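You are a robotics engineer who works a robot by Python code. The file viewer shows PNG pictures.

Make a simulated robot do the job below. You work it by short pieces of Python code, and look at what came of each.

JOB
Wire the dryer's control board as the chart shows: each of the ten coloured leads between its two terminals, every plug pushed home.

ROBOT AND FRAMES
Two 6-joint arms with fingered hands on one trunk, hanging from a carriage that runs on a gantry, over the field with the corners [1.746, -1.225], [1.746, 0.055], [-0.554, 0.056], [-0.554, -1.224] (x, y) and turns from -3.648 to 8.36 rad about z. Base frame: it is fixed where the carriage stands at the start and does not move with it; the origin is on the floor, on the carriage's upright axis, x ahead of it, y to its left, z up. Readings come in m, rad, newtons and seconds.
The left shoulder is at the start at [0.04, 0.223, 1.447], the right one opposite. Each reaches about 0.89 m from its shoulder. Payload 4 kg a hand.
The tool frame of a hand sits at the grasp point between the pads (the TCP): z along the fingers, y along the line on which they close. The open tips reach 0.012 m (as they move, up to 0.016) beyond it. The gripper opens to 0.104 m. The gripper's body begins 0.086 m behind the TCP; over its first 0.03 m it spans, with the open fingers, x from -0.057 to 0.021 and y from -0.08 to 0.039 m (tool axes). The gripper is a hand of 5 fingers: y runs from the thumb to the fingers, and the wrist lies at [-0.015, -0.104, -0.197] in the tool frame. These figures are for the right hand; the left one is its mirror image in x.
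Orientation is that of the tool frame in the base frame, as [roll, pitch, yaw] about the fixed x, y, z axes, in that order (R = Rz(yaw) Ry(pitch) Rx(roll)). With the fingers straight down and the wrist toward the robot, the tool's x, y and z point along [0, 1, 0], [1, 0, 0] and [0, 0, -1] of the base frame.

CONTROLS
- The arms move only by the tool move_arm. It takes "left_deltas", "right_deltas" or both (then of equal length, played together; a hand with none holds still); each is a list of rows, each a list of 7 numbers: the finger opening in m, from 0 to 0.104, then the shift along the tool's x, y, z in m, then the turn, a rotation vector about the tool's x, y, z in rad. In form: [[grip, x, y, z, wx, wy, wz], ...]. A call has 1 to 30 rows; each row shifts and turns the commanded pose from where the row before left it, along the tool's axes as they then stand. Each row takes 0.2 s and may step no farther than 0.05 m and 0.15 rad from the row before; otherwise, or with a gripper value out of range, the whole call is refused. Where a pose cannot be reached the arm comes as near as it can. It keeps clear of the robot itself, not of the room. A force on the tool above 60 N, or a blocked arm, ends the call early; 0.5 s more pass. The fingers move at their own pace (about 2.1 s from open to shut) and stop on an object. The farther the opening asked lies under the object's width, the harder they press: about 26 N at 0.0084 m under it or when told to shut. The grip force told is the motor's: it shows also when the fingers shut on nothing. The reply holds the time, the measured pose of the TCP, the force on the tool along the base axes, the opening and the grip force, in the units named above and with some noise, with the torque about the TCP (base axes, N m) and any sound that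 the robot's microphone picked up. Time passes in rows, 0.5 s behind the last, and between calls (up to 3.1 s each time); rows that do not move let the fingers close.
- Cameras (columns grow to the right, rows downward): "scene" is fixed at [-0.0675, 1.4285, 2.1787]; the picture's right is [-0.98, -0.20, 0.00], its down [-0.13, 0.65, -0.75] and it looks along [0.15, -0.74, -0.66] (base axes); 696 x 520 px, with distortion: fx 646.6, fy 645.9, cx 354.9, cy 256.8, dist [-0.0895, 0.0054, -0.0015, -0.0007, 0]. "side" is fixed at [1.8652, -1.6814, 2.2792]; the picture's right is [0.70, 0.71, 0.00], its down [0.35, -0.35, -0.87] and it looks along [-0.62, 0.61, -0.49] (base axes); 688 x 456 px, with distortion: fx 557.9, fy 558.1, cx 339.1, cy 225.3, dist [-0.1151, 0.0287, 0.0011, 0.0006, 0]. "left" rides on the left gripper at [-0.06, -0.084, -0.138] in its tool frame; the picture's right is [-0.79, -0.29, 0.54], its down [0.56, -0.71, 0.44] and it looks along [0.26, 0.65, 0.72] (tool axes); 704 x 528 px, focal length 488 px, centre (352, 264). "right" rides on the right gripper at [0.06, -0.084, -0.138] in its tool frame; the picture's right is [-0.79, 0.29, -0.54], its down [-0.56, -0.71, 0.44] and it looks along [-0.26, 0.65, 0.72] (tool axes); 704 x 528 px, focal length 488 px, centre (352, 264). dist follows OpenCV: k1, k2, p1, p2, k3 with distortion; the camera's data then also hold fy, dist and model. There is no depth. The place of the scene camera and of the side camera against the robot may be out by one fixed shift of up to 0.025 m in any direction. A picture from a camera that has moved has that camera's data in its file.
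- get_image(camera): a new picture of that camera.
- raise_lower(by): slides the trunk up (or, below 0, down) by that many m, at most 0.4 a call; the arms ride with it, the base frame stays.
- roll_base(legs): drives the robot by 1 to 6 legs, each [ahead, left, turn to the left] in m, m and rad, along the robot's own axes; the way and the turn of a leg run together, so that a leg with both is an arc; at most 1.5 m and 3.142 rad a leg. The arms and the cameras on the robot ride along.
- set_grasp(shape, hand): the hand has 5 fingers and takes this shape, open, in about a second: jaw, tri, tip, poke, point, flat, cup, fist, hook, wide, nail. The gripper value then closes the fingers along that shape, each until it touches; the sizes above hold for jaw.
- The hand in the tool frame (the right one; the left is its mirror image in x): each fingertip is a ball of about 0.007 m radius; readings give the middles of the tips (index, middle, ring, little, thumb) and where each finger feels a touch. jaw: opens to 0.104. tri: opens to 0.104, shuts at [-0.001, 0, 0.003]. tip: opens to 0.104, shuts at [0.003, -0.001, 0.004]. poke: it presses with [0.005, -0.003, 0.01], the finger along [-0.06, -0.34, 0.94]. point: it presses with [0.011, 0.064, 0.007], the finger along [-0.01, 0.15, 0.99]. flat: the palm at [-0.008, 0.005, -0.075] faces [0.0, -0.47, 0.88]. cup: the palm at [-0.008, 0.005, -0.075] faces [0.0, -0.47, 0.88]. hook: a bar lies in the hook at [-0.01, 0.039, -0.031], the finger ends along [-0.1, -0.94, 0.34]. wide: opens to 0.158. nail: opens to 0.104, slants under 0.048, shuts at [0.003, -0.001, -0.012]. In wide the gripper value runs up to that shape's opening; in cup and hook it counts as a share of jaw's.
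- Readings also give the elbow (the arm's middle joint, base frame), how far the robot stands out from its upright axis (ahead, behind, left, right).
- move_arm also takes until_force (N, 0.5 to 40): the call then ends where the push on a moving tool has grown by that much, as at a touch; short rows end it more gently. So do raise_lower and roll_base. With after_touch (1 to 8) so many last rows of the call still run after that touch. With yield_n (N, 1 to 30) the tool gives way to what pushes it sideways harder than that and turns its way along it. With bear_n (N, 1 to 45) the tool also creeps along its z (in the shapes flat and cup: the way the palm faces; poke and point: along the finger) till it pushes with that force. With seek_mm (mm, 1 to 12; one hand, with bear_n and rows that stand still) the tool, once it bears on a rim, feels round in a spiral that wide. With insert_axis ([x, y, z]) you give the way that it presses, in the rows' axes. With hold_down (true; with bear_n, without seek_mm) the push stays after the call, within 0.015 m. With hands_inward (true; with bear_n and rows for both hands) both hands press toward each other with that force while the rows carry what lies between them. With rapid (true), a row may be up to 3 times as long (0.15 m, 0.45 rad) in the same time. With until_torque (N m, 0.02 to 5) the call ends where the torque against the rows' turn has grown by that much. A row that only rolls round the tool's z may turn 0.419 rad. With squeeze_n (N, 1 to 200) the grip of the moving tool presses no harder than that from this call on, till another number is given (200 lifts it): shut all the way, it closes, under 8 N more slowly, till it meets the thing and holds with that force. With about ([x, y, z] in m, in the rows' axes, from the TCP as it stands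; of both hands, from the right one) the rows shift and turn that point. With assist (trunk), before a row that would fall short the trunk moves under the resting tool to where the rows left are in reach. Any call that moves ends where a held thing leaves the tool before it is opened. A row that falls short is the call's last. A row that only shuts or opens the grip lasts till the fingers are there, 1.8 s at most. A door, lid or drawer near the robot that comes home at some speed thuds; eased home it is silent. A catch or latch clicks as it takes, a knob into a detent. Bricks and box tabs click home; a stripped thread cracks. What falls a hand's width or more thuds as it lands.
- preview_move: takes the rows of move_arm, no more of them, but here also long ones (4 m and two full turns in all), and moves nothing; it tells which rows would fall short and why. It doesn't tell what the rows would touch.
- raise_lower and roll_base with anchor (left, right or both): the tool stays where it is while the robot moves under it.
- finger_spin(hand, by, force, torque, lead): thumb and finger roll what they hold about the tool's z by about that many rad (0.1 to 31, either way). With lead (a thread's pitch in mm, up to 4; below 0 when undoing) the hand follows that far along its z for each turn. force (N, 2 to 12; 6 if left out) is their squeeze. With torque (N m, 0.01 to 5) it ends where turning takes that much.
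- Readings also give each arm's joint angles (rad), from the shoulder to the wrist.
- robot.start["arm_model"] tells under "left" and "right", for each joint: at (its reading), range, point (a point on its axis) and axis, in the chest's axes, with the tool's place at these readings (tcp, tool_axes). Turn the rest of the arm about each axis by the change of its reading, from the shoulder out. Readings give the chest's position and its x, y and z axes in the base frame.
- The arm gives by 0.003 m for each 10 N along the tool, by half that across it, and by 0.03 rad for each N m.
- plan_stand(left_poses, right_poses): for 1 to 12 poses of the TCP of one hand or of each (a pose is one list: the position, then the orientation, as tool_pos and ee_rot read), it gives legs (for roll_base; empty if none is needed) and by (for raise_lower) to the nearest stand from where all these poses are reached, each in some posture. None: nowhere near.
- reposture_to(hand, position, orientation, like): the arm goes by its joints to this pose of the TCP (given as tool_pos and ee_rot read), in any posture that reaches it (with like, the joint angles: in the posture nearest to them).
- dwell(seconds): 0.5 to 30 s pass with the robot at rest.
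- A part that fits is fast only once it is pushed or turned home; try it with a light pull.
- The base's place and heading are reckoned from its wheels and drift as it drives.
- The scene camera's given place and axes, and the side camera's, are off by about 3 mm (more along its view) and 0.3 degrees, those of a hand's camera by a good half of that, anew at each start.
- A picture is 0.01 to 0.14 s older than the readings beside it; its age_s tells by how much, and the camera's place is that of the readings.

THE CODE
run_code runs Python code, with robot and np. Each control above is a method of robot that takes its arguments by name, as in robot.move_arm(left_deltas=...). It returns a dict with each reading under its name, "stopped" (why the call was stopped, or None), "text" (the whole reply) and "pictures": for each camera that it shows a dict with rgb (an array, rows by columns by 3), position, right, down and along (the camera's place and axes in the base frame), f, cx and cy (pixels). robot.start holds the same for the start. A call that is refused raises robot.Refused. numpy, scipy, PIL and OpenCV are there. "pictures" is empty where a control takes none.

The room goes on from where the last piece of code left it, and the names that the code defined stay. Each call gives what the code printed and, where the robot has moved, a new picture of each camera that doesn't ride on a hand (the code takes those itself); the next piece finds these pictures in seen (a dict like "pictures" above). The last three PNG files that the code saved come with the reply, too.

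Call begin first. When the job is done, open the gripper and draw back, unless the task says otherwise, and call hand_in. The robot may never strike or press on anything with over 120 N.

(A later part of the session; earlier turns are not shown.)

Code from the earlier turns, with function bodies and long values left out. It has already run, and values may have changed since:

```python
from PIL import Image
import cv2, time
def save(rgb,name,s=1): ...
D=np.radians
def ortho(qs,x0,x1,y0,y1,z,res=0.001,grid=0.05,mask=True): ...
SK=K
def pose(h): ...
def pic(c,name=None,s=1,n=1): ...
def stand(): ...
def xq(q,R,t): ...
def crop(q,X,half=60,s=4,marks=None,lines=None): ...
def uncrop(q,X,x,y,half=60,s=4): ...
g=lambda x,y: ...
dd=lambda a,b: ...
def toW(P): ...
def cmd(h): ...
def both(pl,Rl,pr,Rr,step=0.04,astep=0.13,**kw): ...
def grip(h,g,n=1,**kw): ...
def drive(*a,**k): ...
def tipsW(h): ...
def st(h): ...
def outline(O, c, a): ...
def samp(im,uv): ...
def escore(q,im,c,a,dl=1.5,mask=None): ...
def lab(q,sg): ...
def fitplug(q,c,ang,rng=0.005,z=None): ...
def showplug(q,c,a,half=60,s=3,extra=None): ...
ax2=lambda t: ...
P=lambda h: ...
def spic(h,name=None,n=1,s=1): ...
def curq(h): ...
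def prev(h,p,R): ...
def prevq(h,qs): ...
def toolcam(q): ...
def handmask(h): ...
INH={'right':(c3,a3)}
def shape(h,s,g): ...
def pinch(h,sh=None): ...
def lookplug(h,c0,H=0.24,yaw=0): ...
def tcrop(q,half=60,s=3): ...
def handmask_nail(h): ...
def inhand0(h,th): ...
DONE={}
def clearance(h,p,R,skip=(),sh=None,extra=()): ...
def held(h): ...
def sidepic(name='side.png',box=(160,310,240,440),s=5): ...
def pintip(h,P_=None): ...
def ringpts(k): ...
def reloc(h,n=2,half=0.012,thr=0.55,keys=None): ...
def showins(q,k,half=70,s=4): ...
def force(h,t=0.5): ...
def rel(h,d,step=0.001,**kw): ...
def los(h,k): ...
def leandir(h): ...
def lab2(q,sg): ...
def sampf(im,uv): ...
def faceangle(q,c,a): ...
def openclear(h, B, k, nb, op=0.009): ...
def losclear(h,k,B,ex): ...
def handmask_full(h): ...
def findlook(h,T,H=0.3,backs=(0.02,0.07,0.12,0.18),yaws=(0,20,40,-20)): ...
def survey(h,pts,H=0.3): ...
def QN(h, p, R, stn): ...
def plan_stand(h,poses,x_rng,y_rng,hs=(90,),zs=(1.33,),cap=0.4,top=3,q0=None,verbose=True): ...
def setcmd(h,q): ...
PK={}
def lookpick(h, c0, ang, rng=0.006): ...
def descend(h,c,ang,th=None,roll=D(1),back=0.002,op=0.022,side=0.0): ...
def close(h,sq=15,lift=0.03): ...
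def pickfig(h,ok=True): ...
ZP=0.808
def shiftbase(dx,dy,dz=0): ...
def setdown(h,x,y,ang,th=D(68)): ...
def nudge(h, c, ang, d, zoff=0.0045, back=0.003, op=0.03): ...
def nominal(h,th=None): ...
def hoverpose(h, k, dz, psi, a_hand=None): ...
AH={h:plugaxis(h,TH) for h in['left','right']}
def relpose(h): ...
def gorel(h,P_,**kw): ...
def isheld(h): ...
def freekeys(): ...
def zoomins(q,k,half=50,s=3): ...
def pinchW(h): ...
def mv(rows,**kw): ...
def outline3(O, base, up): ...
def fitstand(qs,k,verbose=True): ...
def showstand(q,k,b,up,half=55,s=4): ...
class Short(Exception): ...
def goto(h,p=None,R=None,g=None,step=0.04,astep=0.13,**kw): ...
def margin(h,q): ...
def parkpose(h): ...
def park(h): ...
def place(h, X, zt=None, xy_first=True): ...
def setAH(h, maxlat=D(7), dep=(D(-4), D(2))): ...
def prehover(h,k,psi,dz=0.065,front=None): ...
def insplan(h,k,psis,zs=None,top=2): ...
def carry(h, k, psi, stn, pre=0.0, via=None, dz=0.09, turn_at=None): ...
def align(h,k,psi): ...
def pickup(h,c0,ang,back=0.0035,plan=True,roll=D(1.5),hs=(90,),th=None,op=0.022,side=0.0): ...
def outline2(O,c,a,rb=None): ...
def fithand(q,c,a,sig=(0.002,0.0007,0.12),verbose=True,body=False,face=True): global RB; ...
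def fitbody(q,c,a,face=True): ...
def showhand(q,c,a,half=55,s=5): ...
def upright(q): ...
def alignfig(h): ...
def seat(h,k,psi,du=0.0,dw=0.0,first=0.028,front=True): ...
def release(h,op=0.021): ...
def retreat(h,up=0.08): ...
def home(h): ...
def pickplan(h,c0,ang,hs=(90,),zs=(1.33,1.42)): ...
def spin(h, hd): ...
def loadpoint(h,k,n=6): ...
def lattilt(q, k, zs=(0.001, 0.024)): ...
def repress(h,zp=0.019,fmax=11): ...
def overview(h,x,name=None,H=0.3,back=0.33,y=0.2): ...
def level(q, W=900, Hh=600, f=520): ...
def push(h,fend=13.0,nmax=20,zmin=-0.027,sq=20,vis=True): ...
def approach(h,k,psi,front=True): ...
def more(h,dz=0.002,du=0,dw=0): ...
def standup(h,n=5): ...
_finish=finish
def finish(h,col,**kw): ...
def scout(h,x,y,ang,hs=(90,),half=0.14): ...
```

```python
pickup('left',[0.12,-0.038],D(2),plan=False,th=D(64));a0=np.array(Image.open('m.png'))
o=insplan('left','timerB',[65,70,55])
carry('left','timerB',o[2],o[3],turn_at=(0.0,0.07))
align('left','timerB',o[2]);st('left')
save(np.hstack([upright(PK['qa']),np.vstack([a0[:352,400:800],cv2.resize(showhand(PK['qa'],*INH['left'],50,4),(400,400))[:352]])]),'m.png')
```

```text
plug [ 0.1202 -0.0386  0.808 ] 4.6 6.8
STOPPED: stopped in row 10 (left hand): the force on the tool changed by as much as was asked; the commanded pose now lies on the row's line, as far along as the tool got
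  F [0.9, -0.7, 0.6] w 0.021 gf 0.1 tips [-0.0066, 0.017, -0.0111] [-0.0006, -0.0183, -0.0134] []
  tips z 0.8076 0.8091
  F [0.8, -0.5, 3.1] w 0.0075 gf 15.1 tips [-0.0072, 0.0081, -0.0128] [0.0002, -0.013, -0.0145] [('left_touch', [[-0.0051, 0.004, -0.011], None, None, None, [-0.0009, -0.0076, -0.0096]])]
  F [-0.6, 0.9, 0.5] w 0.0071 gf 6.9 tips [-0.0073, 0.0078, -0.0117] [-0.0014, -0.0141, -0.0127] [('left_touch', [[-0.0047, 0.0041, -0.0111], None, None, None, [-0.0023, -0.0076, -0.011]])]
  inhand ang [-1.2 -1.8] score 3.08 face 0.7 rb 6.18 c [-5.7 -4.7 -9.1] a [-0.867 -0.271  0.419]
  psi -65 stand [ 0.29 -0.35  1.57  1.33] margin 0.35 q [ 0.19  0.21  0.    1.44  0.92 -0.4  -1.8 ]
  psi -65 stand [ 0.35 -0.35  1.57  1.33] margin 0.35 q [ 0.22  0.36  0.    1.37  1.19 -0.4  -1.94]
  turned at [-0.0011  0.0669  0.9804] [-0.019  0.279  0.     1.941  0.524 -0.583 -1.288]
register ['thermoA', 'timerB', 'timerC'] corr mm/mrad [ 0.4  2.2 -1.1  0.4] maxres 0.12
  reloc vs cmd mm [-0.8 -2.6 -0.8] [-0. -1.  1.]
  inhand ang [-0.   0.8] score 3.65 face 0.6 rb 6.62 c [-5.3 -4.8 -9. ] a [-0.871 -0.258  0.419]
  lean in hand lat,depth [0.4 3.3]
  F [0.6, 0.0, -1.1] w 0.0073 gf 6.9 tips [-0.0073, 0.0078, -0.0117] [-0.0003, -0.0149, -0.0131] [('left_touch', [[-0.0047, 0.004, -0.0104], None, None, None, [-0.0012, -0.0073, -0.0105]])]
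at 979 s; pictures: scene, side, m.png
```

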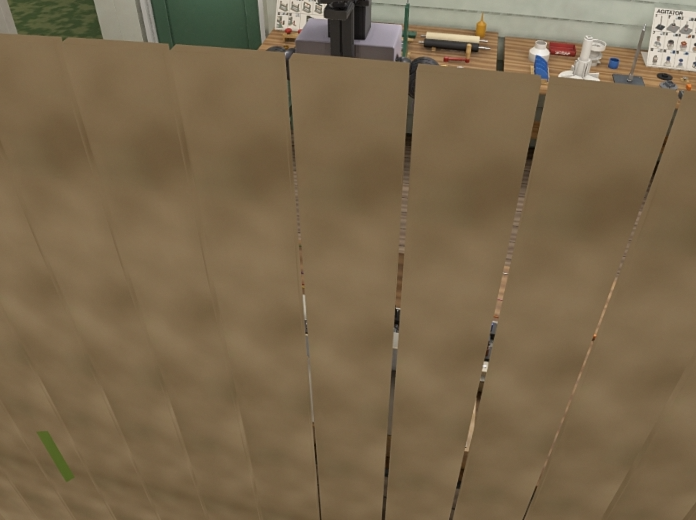

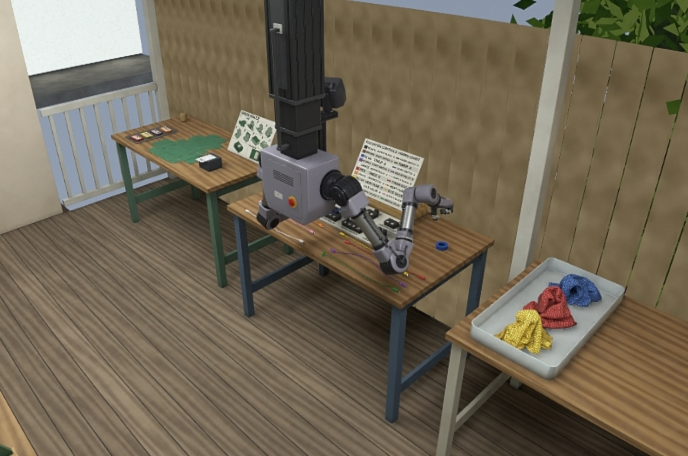

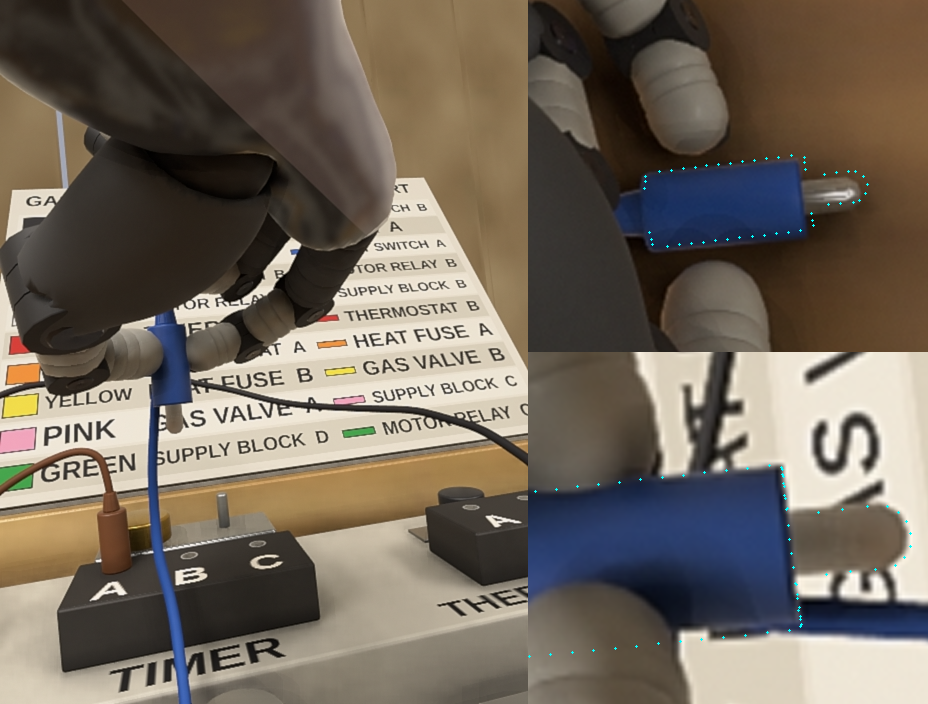

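```python
def tautpoint(k0,dirn,zpin,L=0.362):
    dz=zpin+0.044-(SK[k0][2]+0.034);r=np.sqrt(L*L-dz*dz);return SK[k0][:2]+r*np.array([np.cos(dirn),np.sin(dirn)])
def ride(h,xy):
    p=pintip(h,cmd(h));shiftbase(xy[0]-p[0],xy[1]-p[1])
    if not isheld(h): raise Short('lost')
s0=stand().copy();P_=tautpoint('startA',D(-15),0.933);print(P_)
ride('left',(-0.0,0.1));ride('left',P_);print(force('left'));a=upright(pic('left'))
ride('left',(0.0,0.12));drive(*s0)
align('left','timerB',o[2])
save(np.hstack([a,upright(PK['qa'])]),'m.png')
```

```text
[0.1276 0.0763]
[-0.22 -0.21 -0.14]
register ['thermoA', 'timerB', 'timerC'] corr mm/mrad [-2.   1.1  0.9  0.2] maxres 0.04
  reloc vs cmd mm [ 1.4 -2.4 -0.9] [-3. -2.  3.]
  inhand ang [-0.4 -1.6] score 3.45 face 1.4 rb 6.29 c [-5.3 -5.2 -8.8] a [-0.865 -0.286  0.412]
  lean in hand lat,depth [-0.9  4.3]
at 988 s; pictures: scene, side, m.png
```

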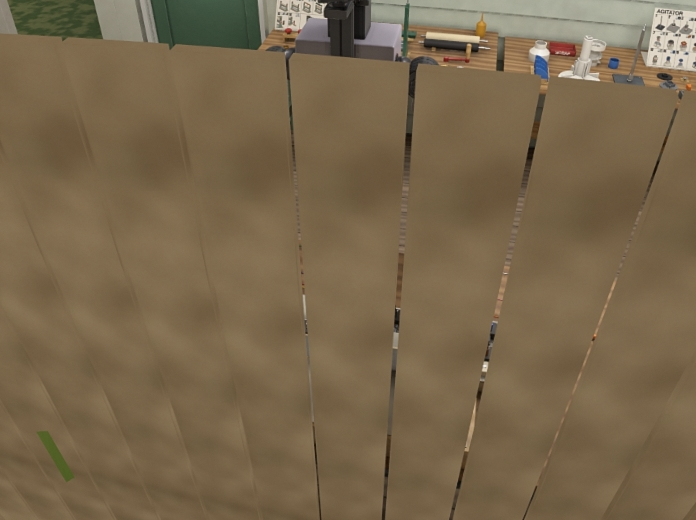

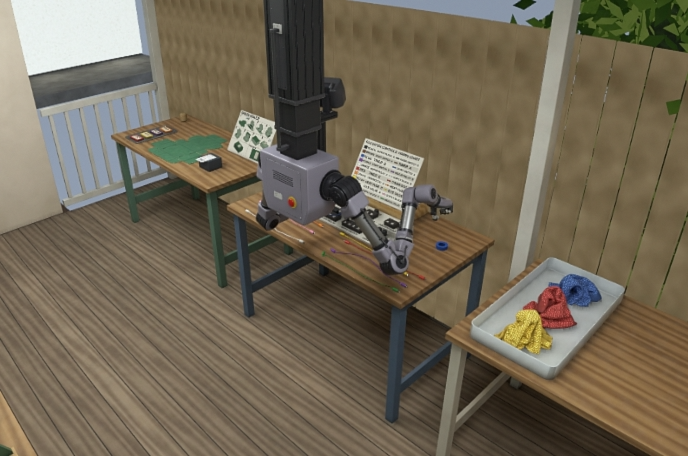

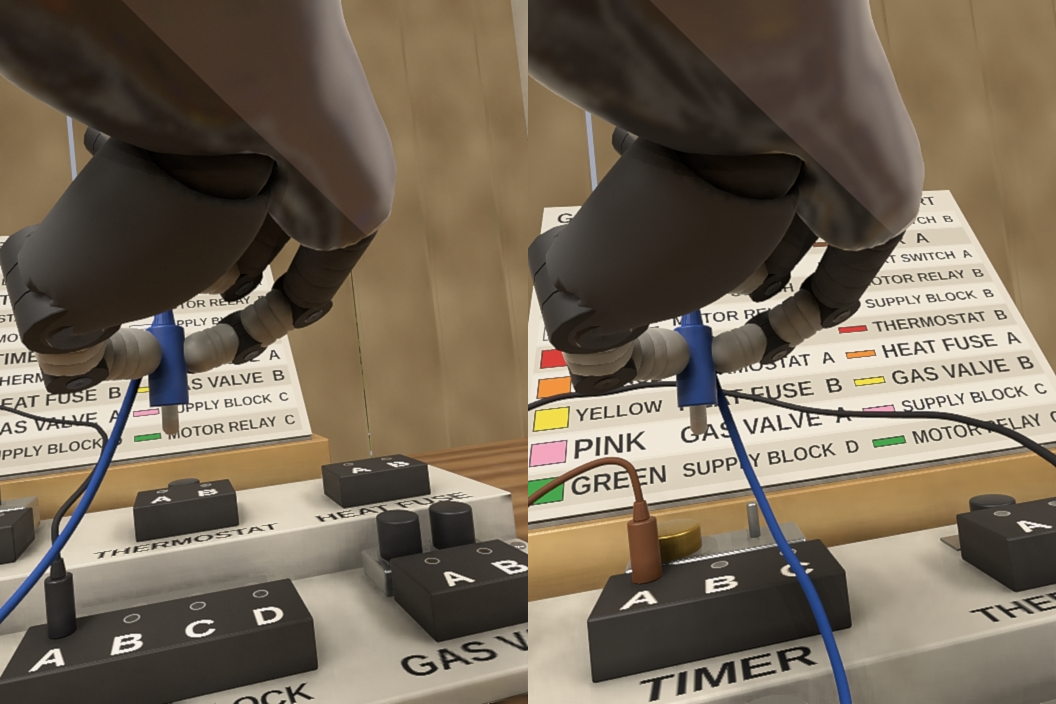

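```python
q=pic('left')
save(q['rgb'],'m.png') if False else None
from PIL import Image
Image.fromarray(q['rgb']).save('m.png')
print(o)
```

```text
(np.float64(0.3298451453579698), np.float64(0.3509134484543716), -65, (np.float64(0.2949464937288541), np.float64(-0.35420594772063846), 1.5707963267948966, np.float64(1.33205820428225)), [array([-0.1069,  0.4772,  0.    ,  2.0025,  0.5204, -1.1272,  0.6827]), array([-0.0681,  0.3702,  0.    ,  2.0167,  0.3476, -1.0889,  0.3451]), array([-0.0488,  0.2887,  0.    ,  2.0145,  0.2433, -0.9841, -0.0124]), array([-0.0419,  0.245 ,  0.    ,  1.9991,  0.2265, -0.8403, -0.3883]), array([-0.0357,  0.2445,  0.    ,  1.9738,  0.3171, -0.6944, -0.8037]), array([-0.0184,  0.2889,  0.    ,  1.9399,  0.5345, -0.5835, -1.2867]), array([ 0.1836,  0.2173,  0.    ,  1.5933,  0.7075, -0.4972, -1.5579]), array([ 0.1936,  0.2116,  0.    ,  1.4426,  0.9174, -0.4009, -1.797 ])])
at 988 s; pictures: m.png
```

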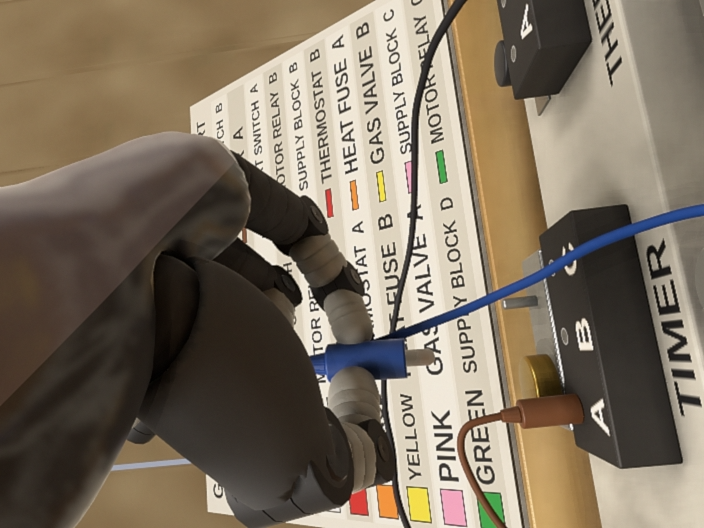

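```python
a=robot.get_image(camera='side')['pictures']['side']['rgb']; b=robot.get_image(camera='scene')['pictures']['scene']['rgb']
Image.fromarray(a).resize((1376,912),Image.LANCZOS).save('a.png'); Image.fromarray(b).resize((1392,1040),Image.LANCZOS).save('b.png')
print(pose('left'))
```

```text
(name='side.png', box=(160, 310, 240, 440), s=5)
(array([-0.0384,  0.2288,  0.9571]), array([[-0.4199,  0.8372, -0.3504],
       [ 0.2812,  0.4871,  0.8269],
       [ 0.8629,  0.2487, -0.4399]]))
at 988 s; pictures: a.png, b.png
```

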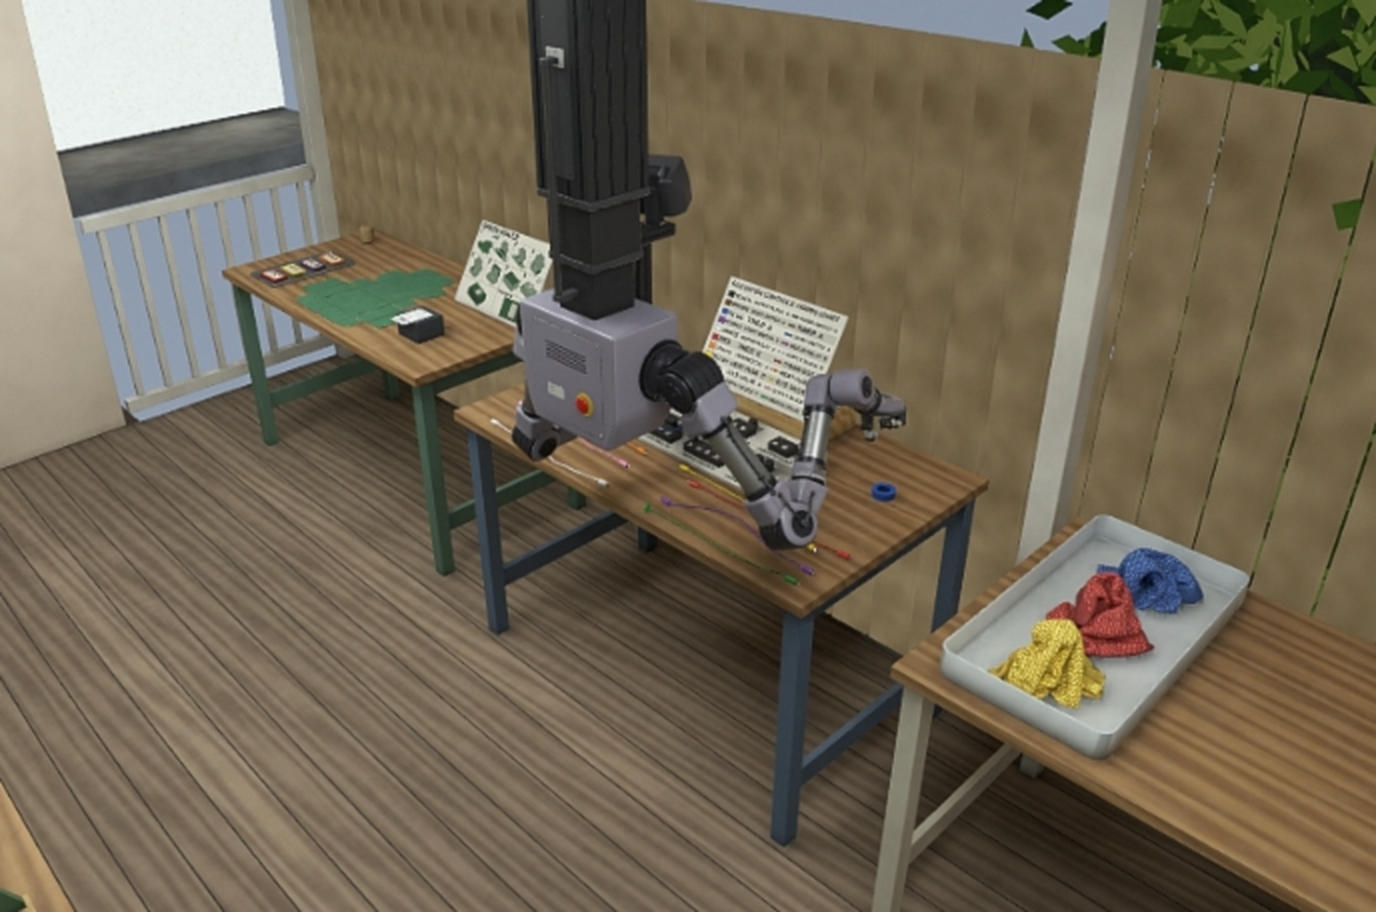

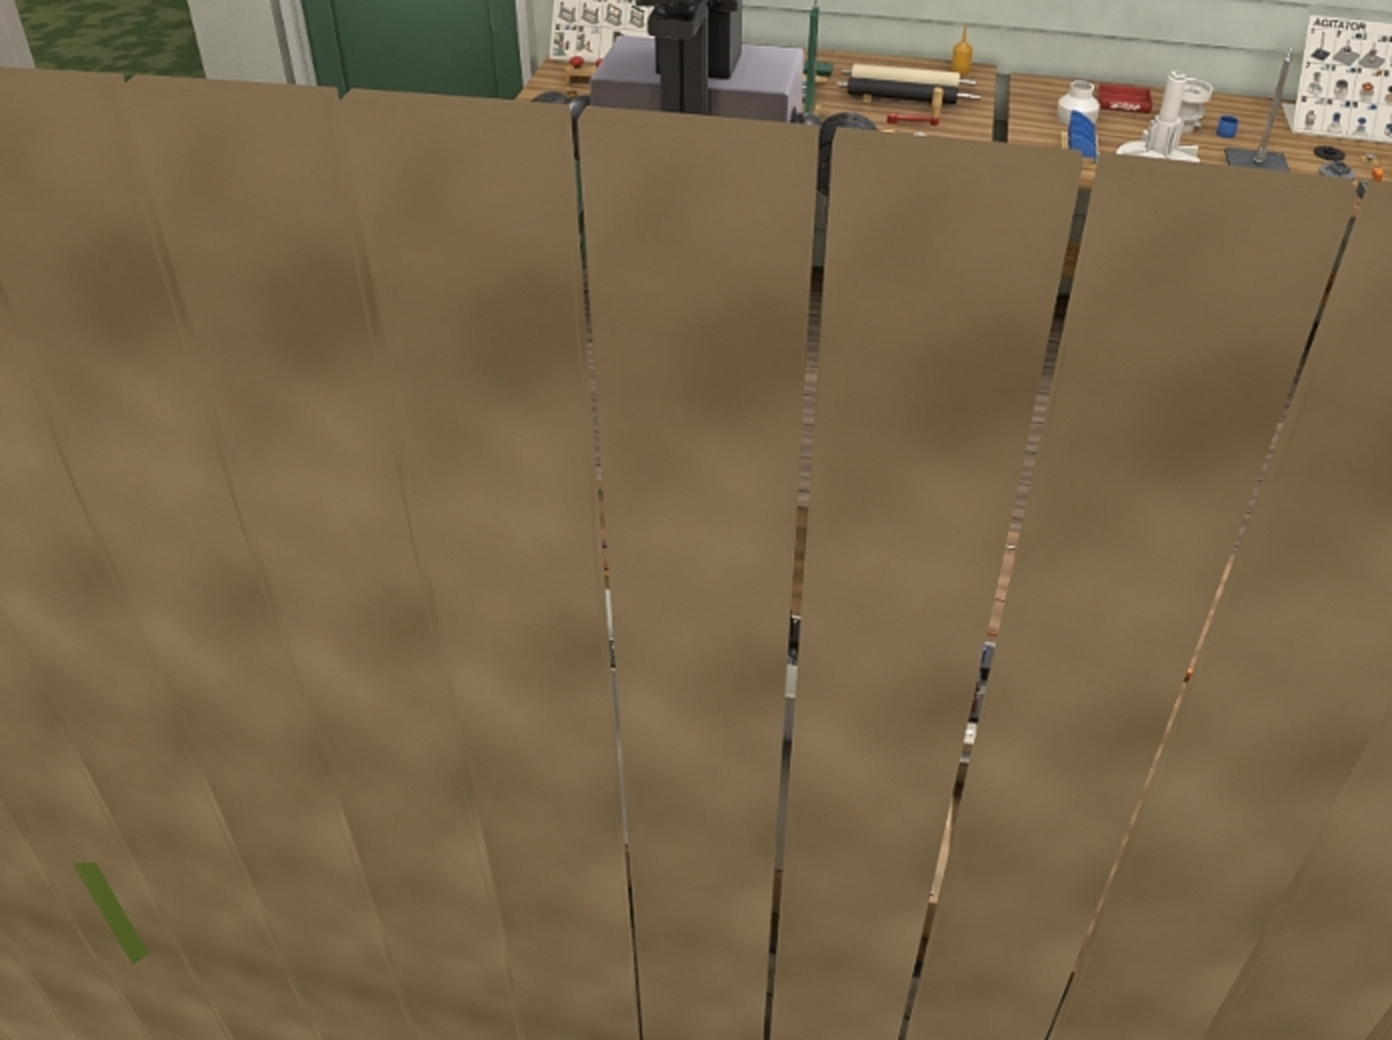

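```python
h='left';k='timerB';ps=D(o[2])
goto(h,*prehover(h,k,ps,0.035),step=0.012,until_force=4);q1=spic(h)
r=goto(h,*hoverpose(h,k,0.028,ps),step=0.008,until_force=3);print(r['stopped'],force(h))
q2=spic(h)
save(np.hstack([upright(q1),upright(q2)]),'m.png')
```

```text
None [ 0.13 -0.3  -0.03]
at 994 s; pictures: scene, side, m.png
```

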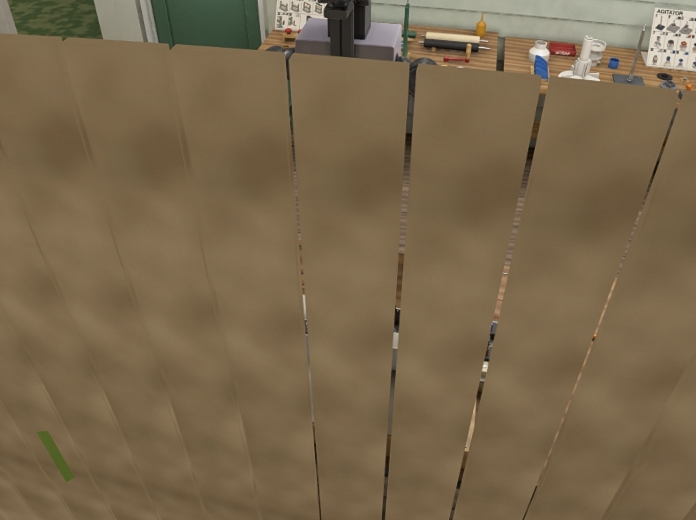

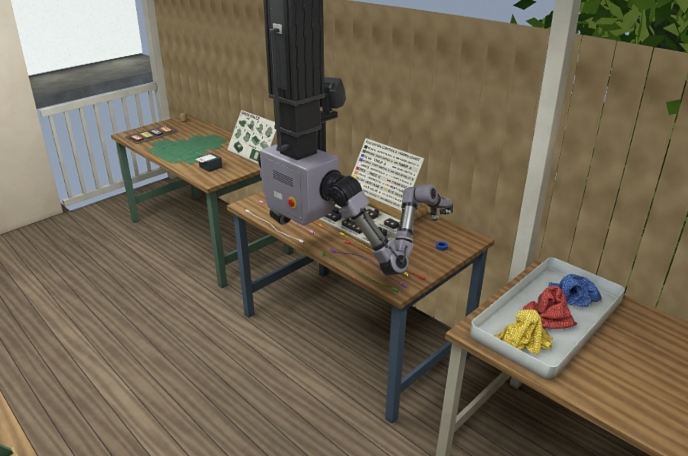

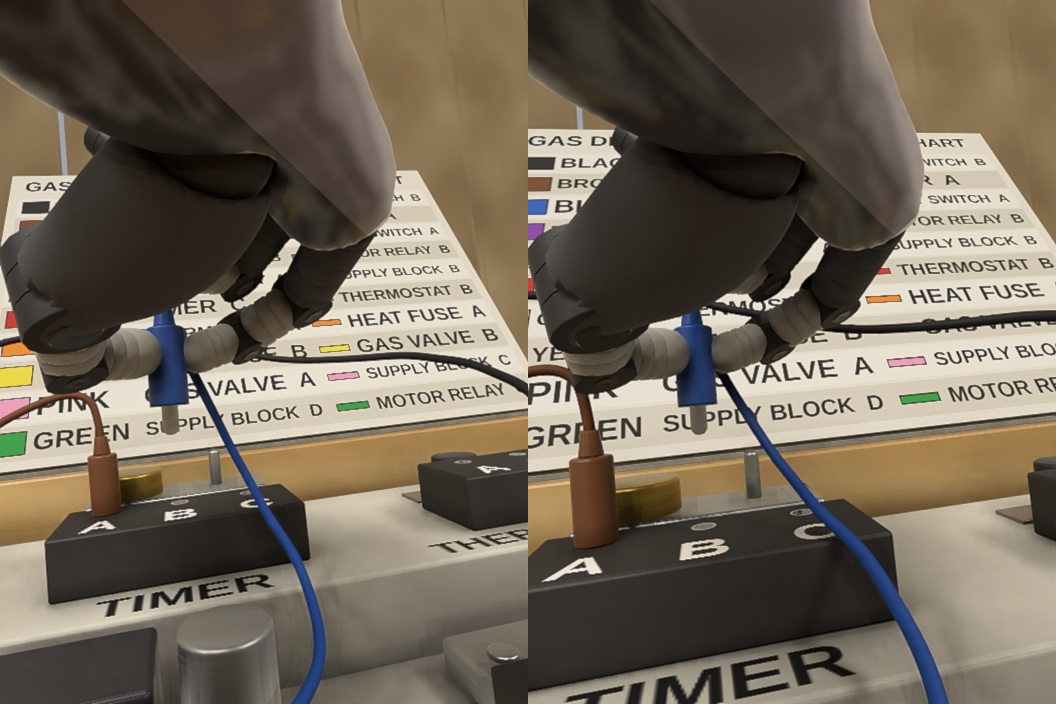

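```python
reloc(h,keys=freekeys())
F=seat(h,k,o[2],first=0)
a=np.array(Image.open('m.png'));save(np.hstack([cv2.resize(upright(PK['seat'][2]),(300,400)),a]),'m.png')
```

```text
register ['timerB', 'timerC'] corr mm/mrad [ 2.  -1.2  0.5 -0. ] maxres 0.02
  reloc vs cmd mm [-0.8  0.3  0.1] [ 2. -2. -4.]
  clearance [(3, 'thumb', 'timer'), (7, 'index', 'timer_part'), (7, 'tips', 'timer_part'), (20, 'cam', 'motor')]
register ['timerB'] corr mm/mrad [ 0.1 -0.2 -0.2 -0. ] maxres 0.0
  reloc vs cmd mm [-1.   1.   0.2] [ 3. -2. -4.]
  inhand ang [ 0.3 -0.2] score 3.74 face 1.6 rb 6.19 c [-5.2 -5.1 -8.7] a [-0.863 -0.289  0.416]
  seat force u,w,z [ 0.7 -0.4  2.3] F0 [-0.02 -0.31 -0.2 ] tilt u,w deg [-8.9  1.2] slip -0.8 tip [ 1.1  0.6 -2. ]
at 1000 s; pictures: scene, side, m.png
```

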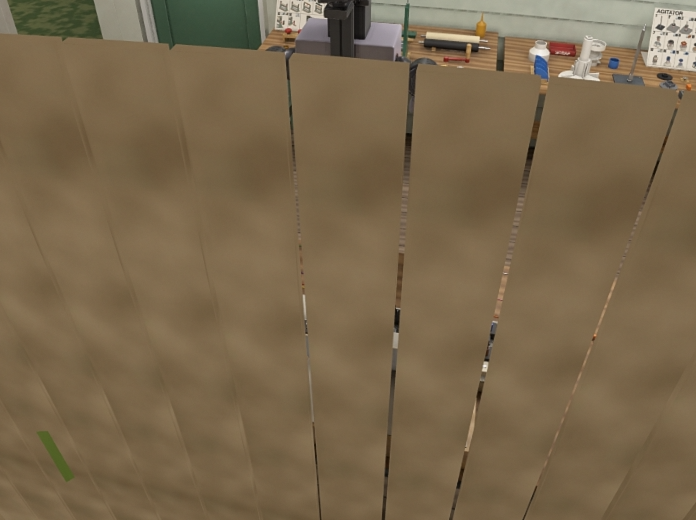

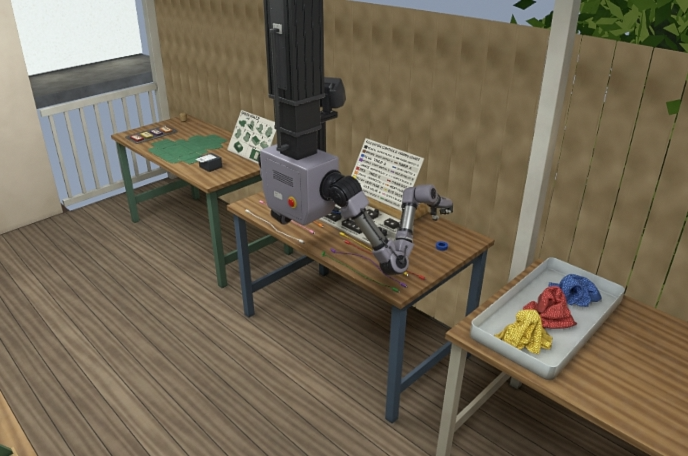

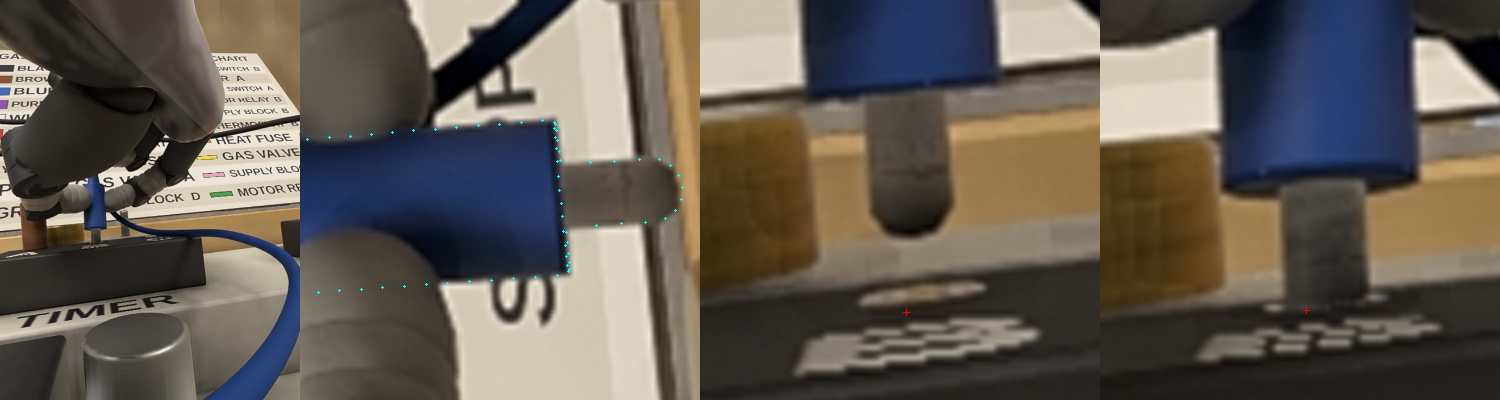

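```python
finish(h,'blue')
```

```text
standup t(-9,1) F(0.7,-0.5,1.8) | t(-7,0) F(0.7,-0.6,1.6) | t(-5,-0) F(1.2,-1.1,3.5) | t(-4,1) F(1.7,-0.3,2.8) | t(-1,2) F(2.8,-0.3,3.6)
d2.3 F(3,-1,4.5) t(-1,2) | d2.0 F(2,-2,5.7) t(2,2) | d2.5 F(3,-2,6.0) t(-0,2) | d4.2 F(2,-3,8.0) t(2,2) | d4.9 F(2,-3,9.5) t(0,0) | d5.0 F(2,-3,10.5) t(-0,1) | d8.8 F(3,-2,8.3) t(-1,1) | d8.9 F(2,-2,9.6) t(0,2) | d9.3 F(1,-3,12.8) t(0,2) | d9.4 F(-0,-1,14.5) t(0,1)
  side lean 1.6
at 1024 s; pictures: scene, side, m.png
```

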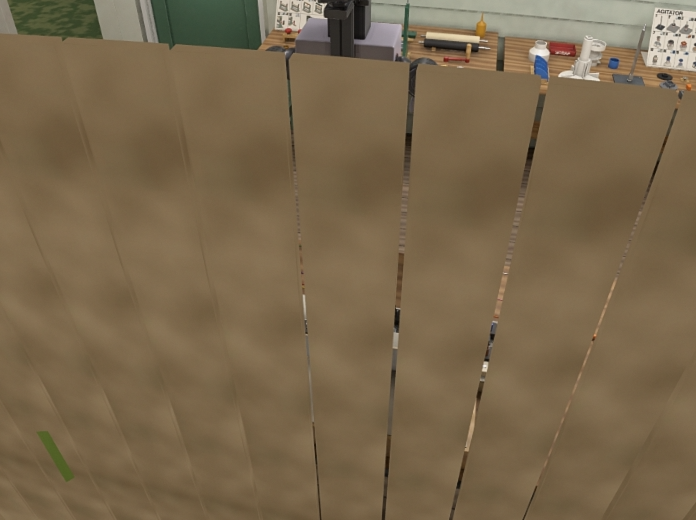

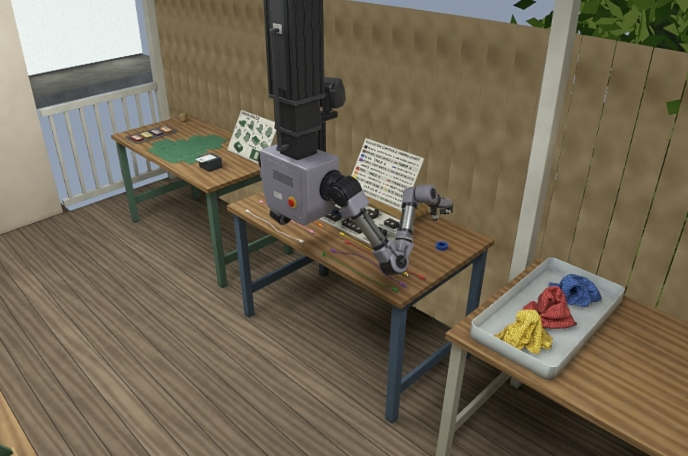

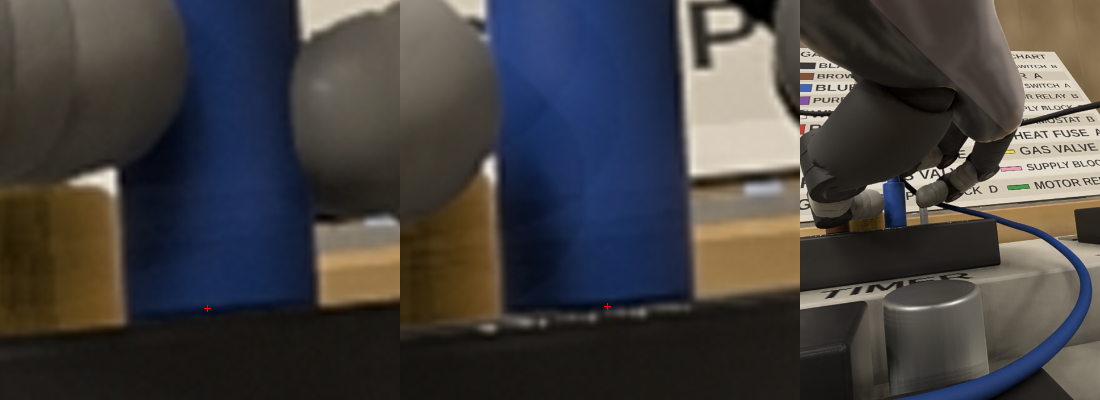

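```python
retreat(h)
q=PK['qret'];b,up=fitstand([q],k)
save(np.hstack([upright(q),cv2.resize(np.ascontiguousarray(np.rot90(showstand(q,k,b,up),-1)),(704,704))]),'m.png');print(DONE)
```

```text
timerB base mm [ 0.4 -0.  -0.2] lean x,y deg [2.2 0.4] 3.54
{'supA': 'black', 'doorB': 'black', 'timerA': 'brown', 'doorA': 'brown', 'startA': 'blue', 'timerB': 'blue'}
at 1031 s; pictures: scene, side, m.png
```

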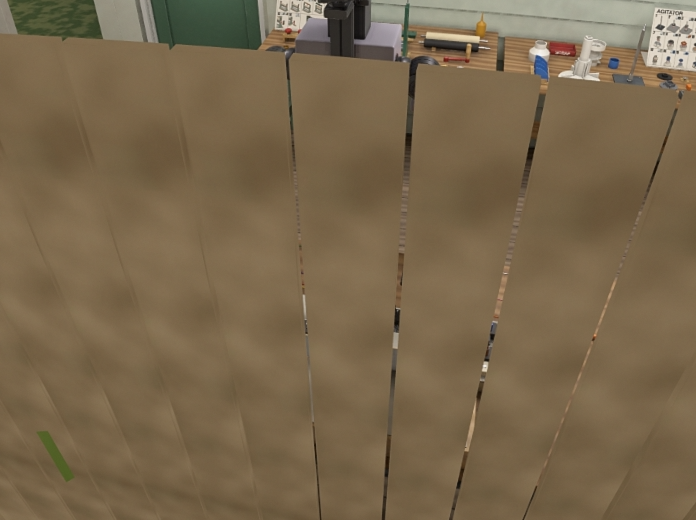

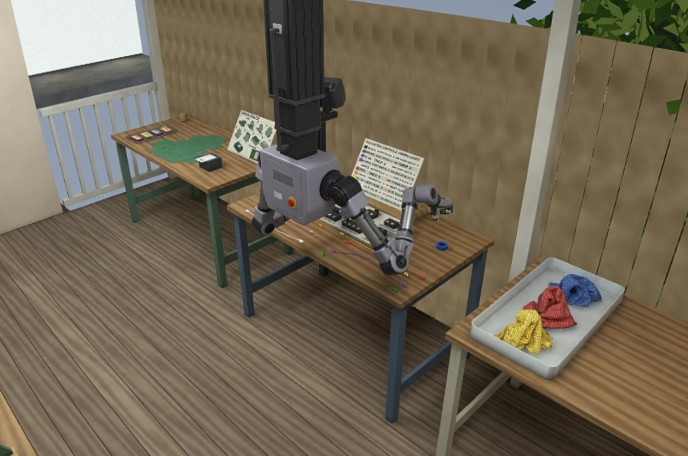

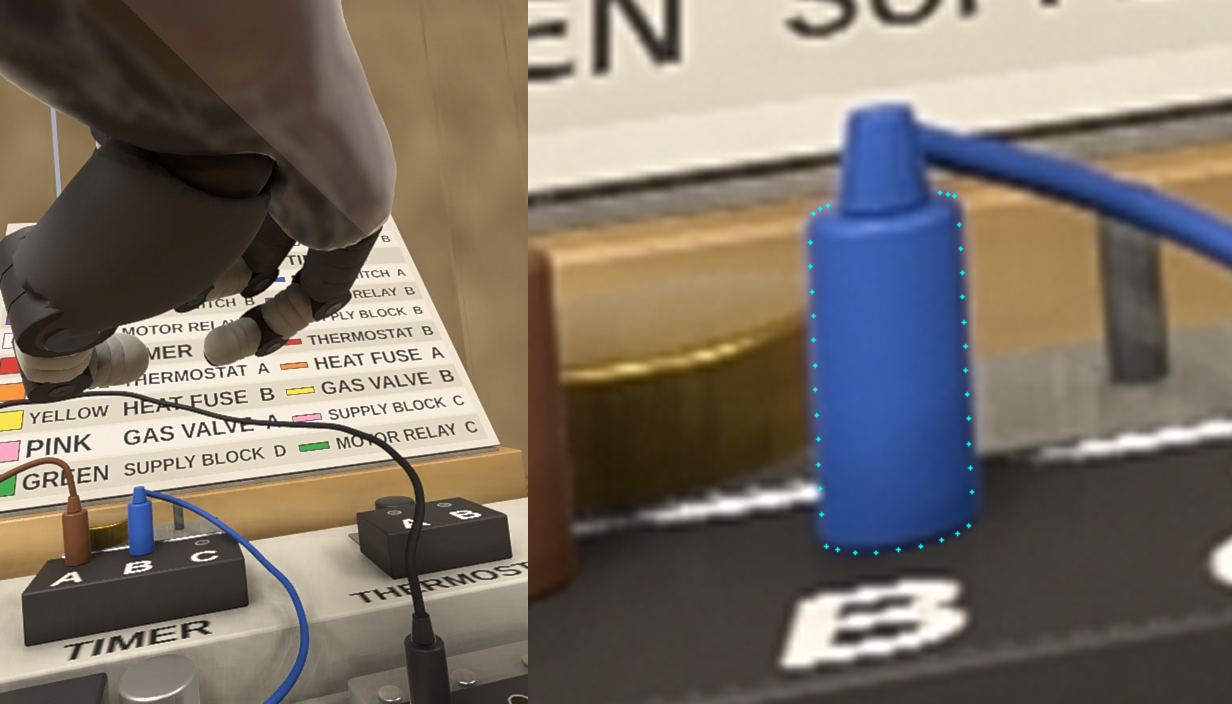

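```python
home('left')
q=overview('left',0.0,'a.png')
V=survey('left',[(0.0,0.12)],0.33)
print(len(V))
if V: save(ortho(V,-0.3,0.3,-0.1,0.36,0.84,res=0.0006),'m.png')
```

```text
1
at 1044 s; pictures: scene, side, a.png, m.png
```

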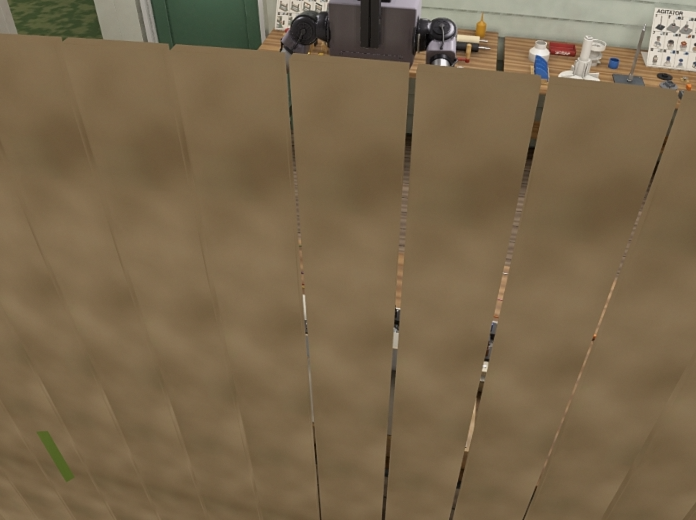

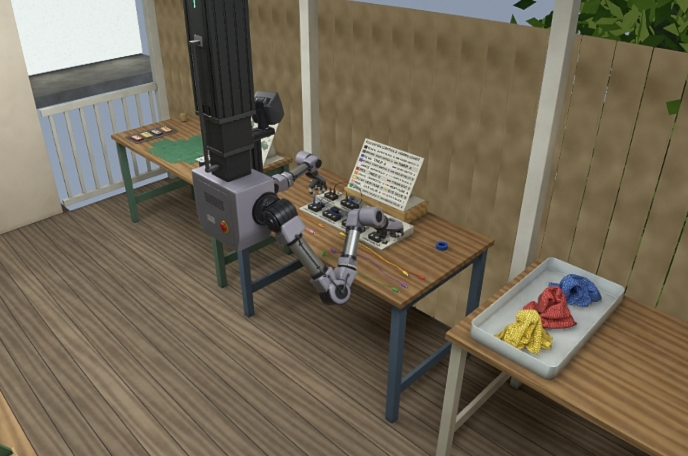

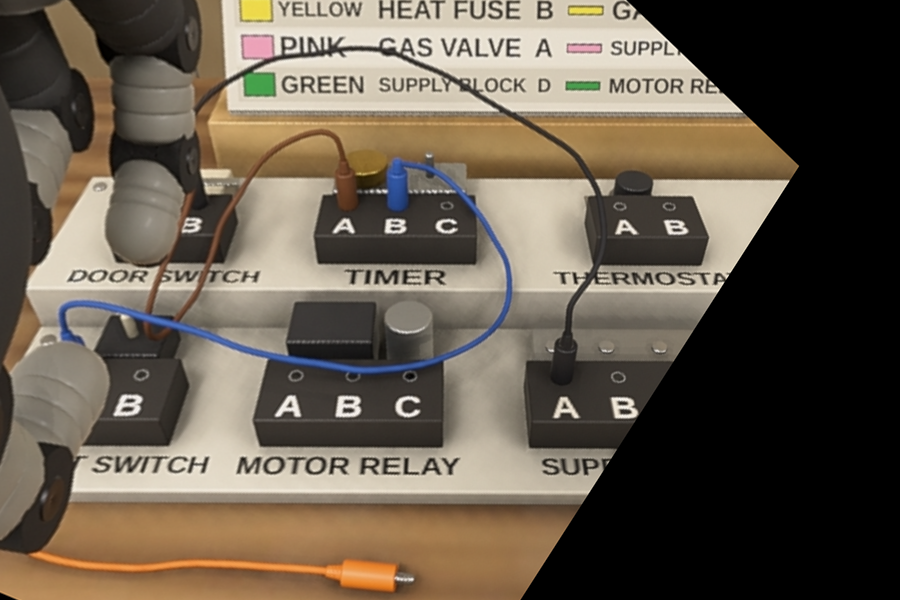

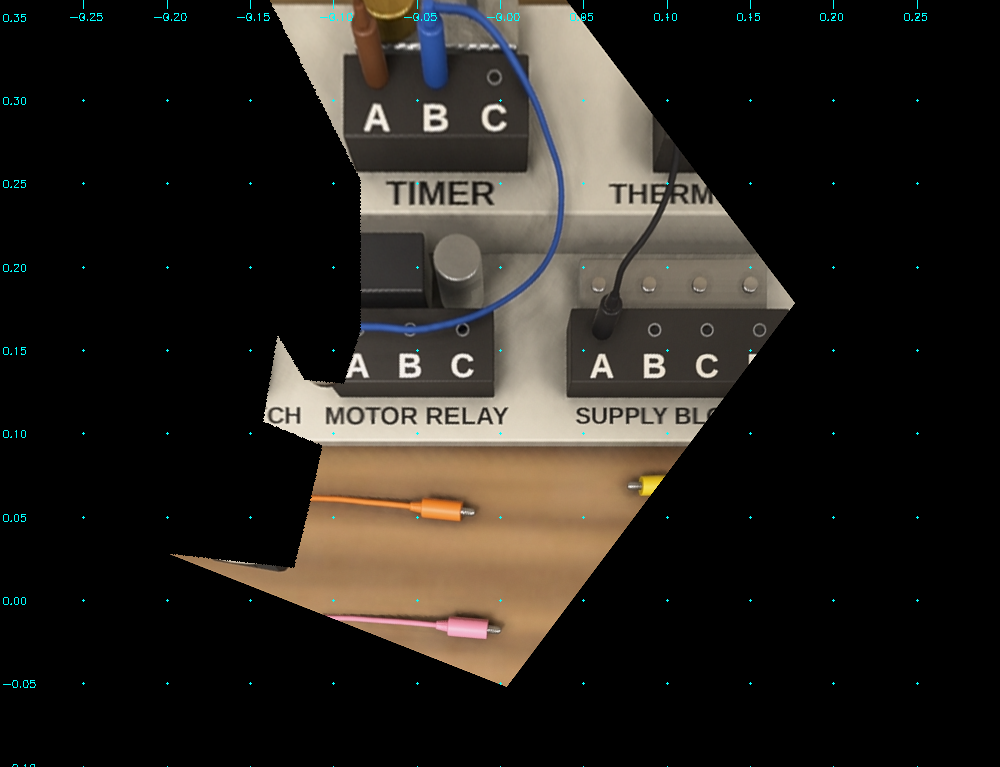

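```python
def cltab(h,k,extra,psis=(0,15,30,45,55,65,75,85)):
    sg=1 if h=='right' else -1;out=[]
    for ps in psis:
        cl=clearance(h,*hoverpose(h,k,-0.011,D(ps*sg)),extra=extra);m=sorted([(v[0],n,v[1]) for n,v in cl.items()])
        out.append('%d:%d %s/%s'%(ps,*m[0]))
    print(h,k,extra,' | '.join(out))
print(INH.keys(),AH)
cltab('left','fuseA',['fuseB','gasB'])
cltab('left','thermoA',['thermoB'])
cltab('right','thermoB',['thermoA'])
cltab('right','timerC',[])
cltab('left','timerC',['thermoB'])
cltab('right','thermoB',[])
cltab('right','thermoA',['thermoB'])
cltab('left','fuseB',['fuseA'])
cltab('left','fuseB',['fuseA','gasB'])
cltab('right','fuseA',['fuseB','gasB'])
cltab('right','gasB',['fuseB','fuseA'])
```

```text
dict_keys(['right', 'left']) {'left': array([-0.8546, -0.2664,  0.4458]), 'right': array([ 0.8483, -0.2782,  0.4506])}
left fuseA ['fuseB', 'gasB'] 0:2 thumb/fuse | 15:2 thumb/fuse | 30:2 thumb/fuse | 45:0 index/plug_fuseB | 55:-6 index/plug_fuseB | 65:-8 index/plug_fuseB | 75:-8 index/plug_fuseB | 85:-8 index/plug_fuseB
left thermoA ['thermoB'] 0:2 thumb/thermo | 15:2 thumb/thermo | 30:2 thumb/thermo | 45:0 index/plug_thermoB | 55:-6 index/plug_thermoB | 65:-8 index/plug_thermoB | 75:-8 index/plug_thermoB | 85:-8 index/plug_thermoB
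right thermoB ['thermoA'] 0:2 thumb/thermo | 15:2 thumb/thermo | 30:2 thumb/thermo | 45:0 index/plug_thermoA | 55:-5 index/plug_thermoA | 65:-8 index/plug_thermoA | 75:-8 index/plug_thermoA | 85:-8 index/plug_thermoA
right timerC [] 0:-4 palm/plug_timerA | 15:-4 palm/plug_timerA | 30:-6 index/plug_timerA | 45:-1 index/plug_timerB | 55:-5 index/plug_timerB | 65:-8 index/plug_timerB | 75:-8 index/plug_timerB | 85:-8 index/plug_timerB
left timerC ['thermoB'] 0:-2 tips/timer_part | 15:-1 tips/timer_part | 30:1 tips/timer_part | 45:2 thumb/timer | 55:2 thumb/timer | 65:2 thumb/timer | 75:2 thumb/timer | 85:-2 thumb/plug_timerB
right thermoB [] 0:2 thumb/thermo | 15:2 thumb/thermo | 30:2 thumb/thermo | 45:2 thumb/thermo | 55:2 thumb/thermo | 65:2 thumb/thermo | 75:4 thumb/thermo | 85:5 thumb/thermo
right thermoA ['thermoB'] 0:2 thumb/thermo | 15:2 thumb/thermo | 30:2 thumb/thermo | 45:2 thumb/thermo | 55:2 thumb/thermo | 65:2 thumb/thermo | 75:2 thumb/thermo | 85:-4 thumb/plug_thermoB
left fuseB ['fuseA'] 0:2 thumb/fuse | 15:2 thumb/fuse | 30:2 thumb/fuse | 45:2 thumb/fuse | 55:2 thumb/fuse | 65:2 thumb/fuse | 75:2 thumb/fuse | 85:-2 thumb/plug_fuseA
left fuseB ['fuseA', 'gasB'] 0:2 thumb/fuse | 15:2 thumb/fuse | 30:2 thumb/fuse | 45:2 thumb/fuse | 55:2 thumb/fuse | 65:2 thumb/fuse | 75:2 thumb/fuse | 85:-2 thumb/plug_fuseA
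right fuseA ['fuseB', 'gasB'] 0:2 thumb/fuse | 15:2 thumb/fuse | 30:2 thumb/fuse | 45:2 thumb/fuse | 55:2 thumb/fuse | 65:2 thumb/fuse | 75:2 thumb/fuse | 85:-4 thumb/plug_fuseB
right gasB ['fuseB', 'fuseA'] 0:2 thumb/gas | 15:2 thumb/gas | 30:2 thumb/gas | 45:2 thumb/gas | 55:2 thumb/gas | 65:2 thumb/gas | 75:4 thumb/gas | 85:5 thumb/gas
at 1044 s; pictures: none, as the robot has not moved
```

```python
park('left')
drive(0.05,-0.55)
V=survey('right',[(0.2,0.03),(0.35,0.03),(0.5,0.03),(0.62,0.03)],0.3)
save(ortho(V,0.05,0.72,-0.16,0.2,ZP,res=0.0005),'m.png')
```

```text
at 1058 s; pictures: scene, side, m.png
```

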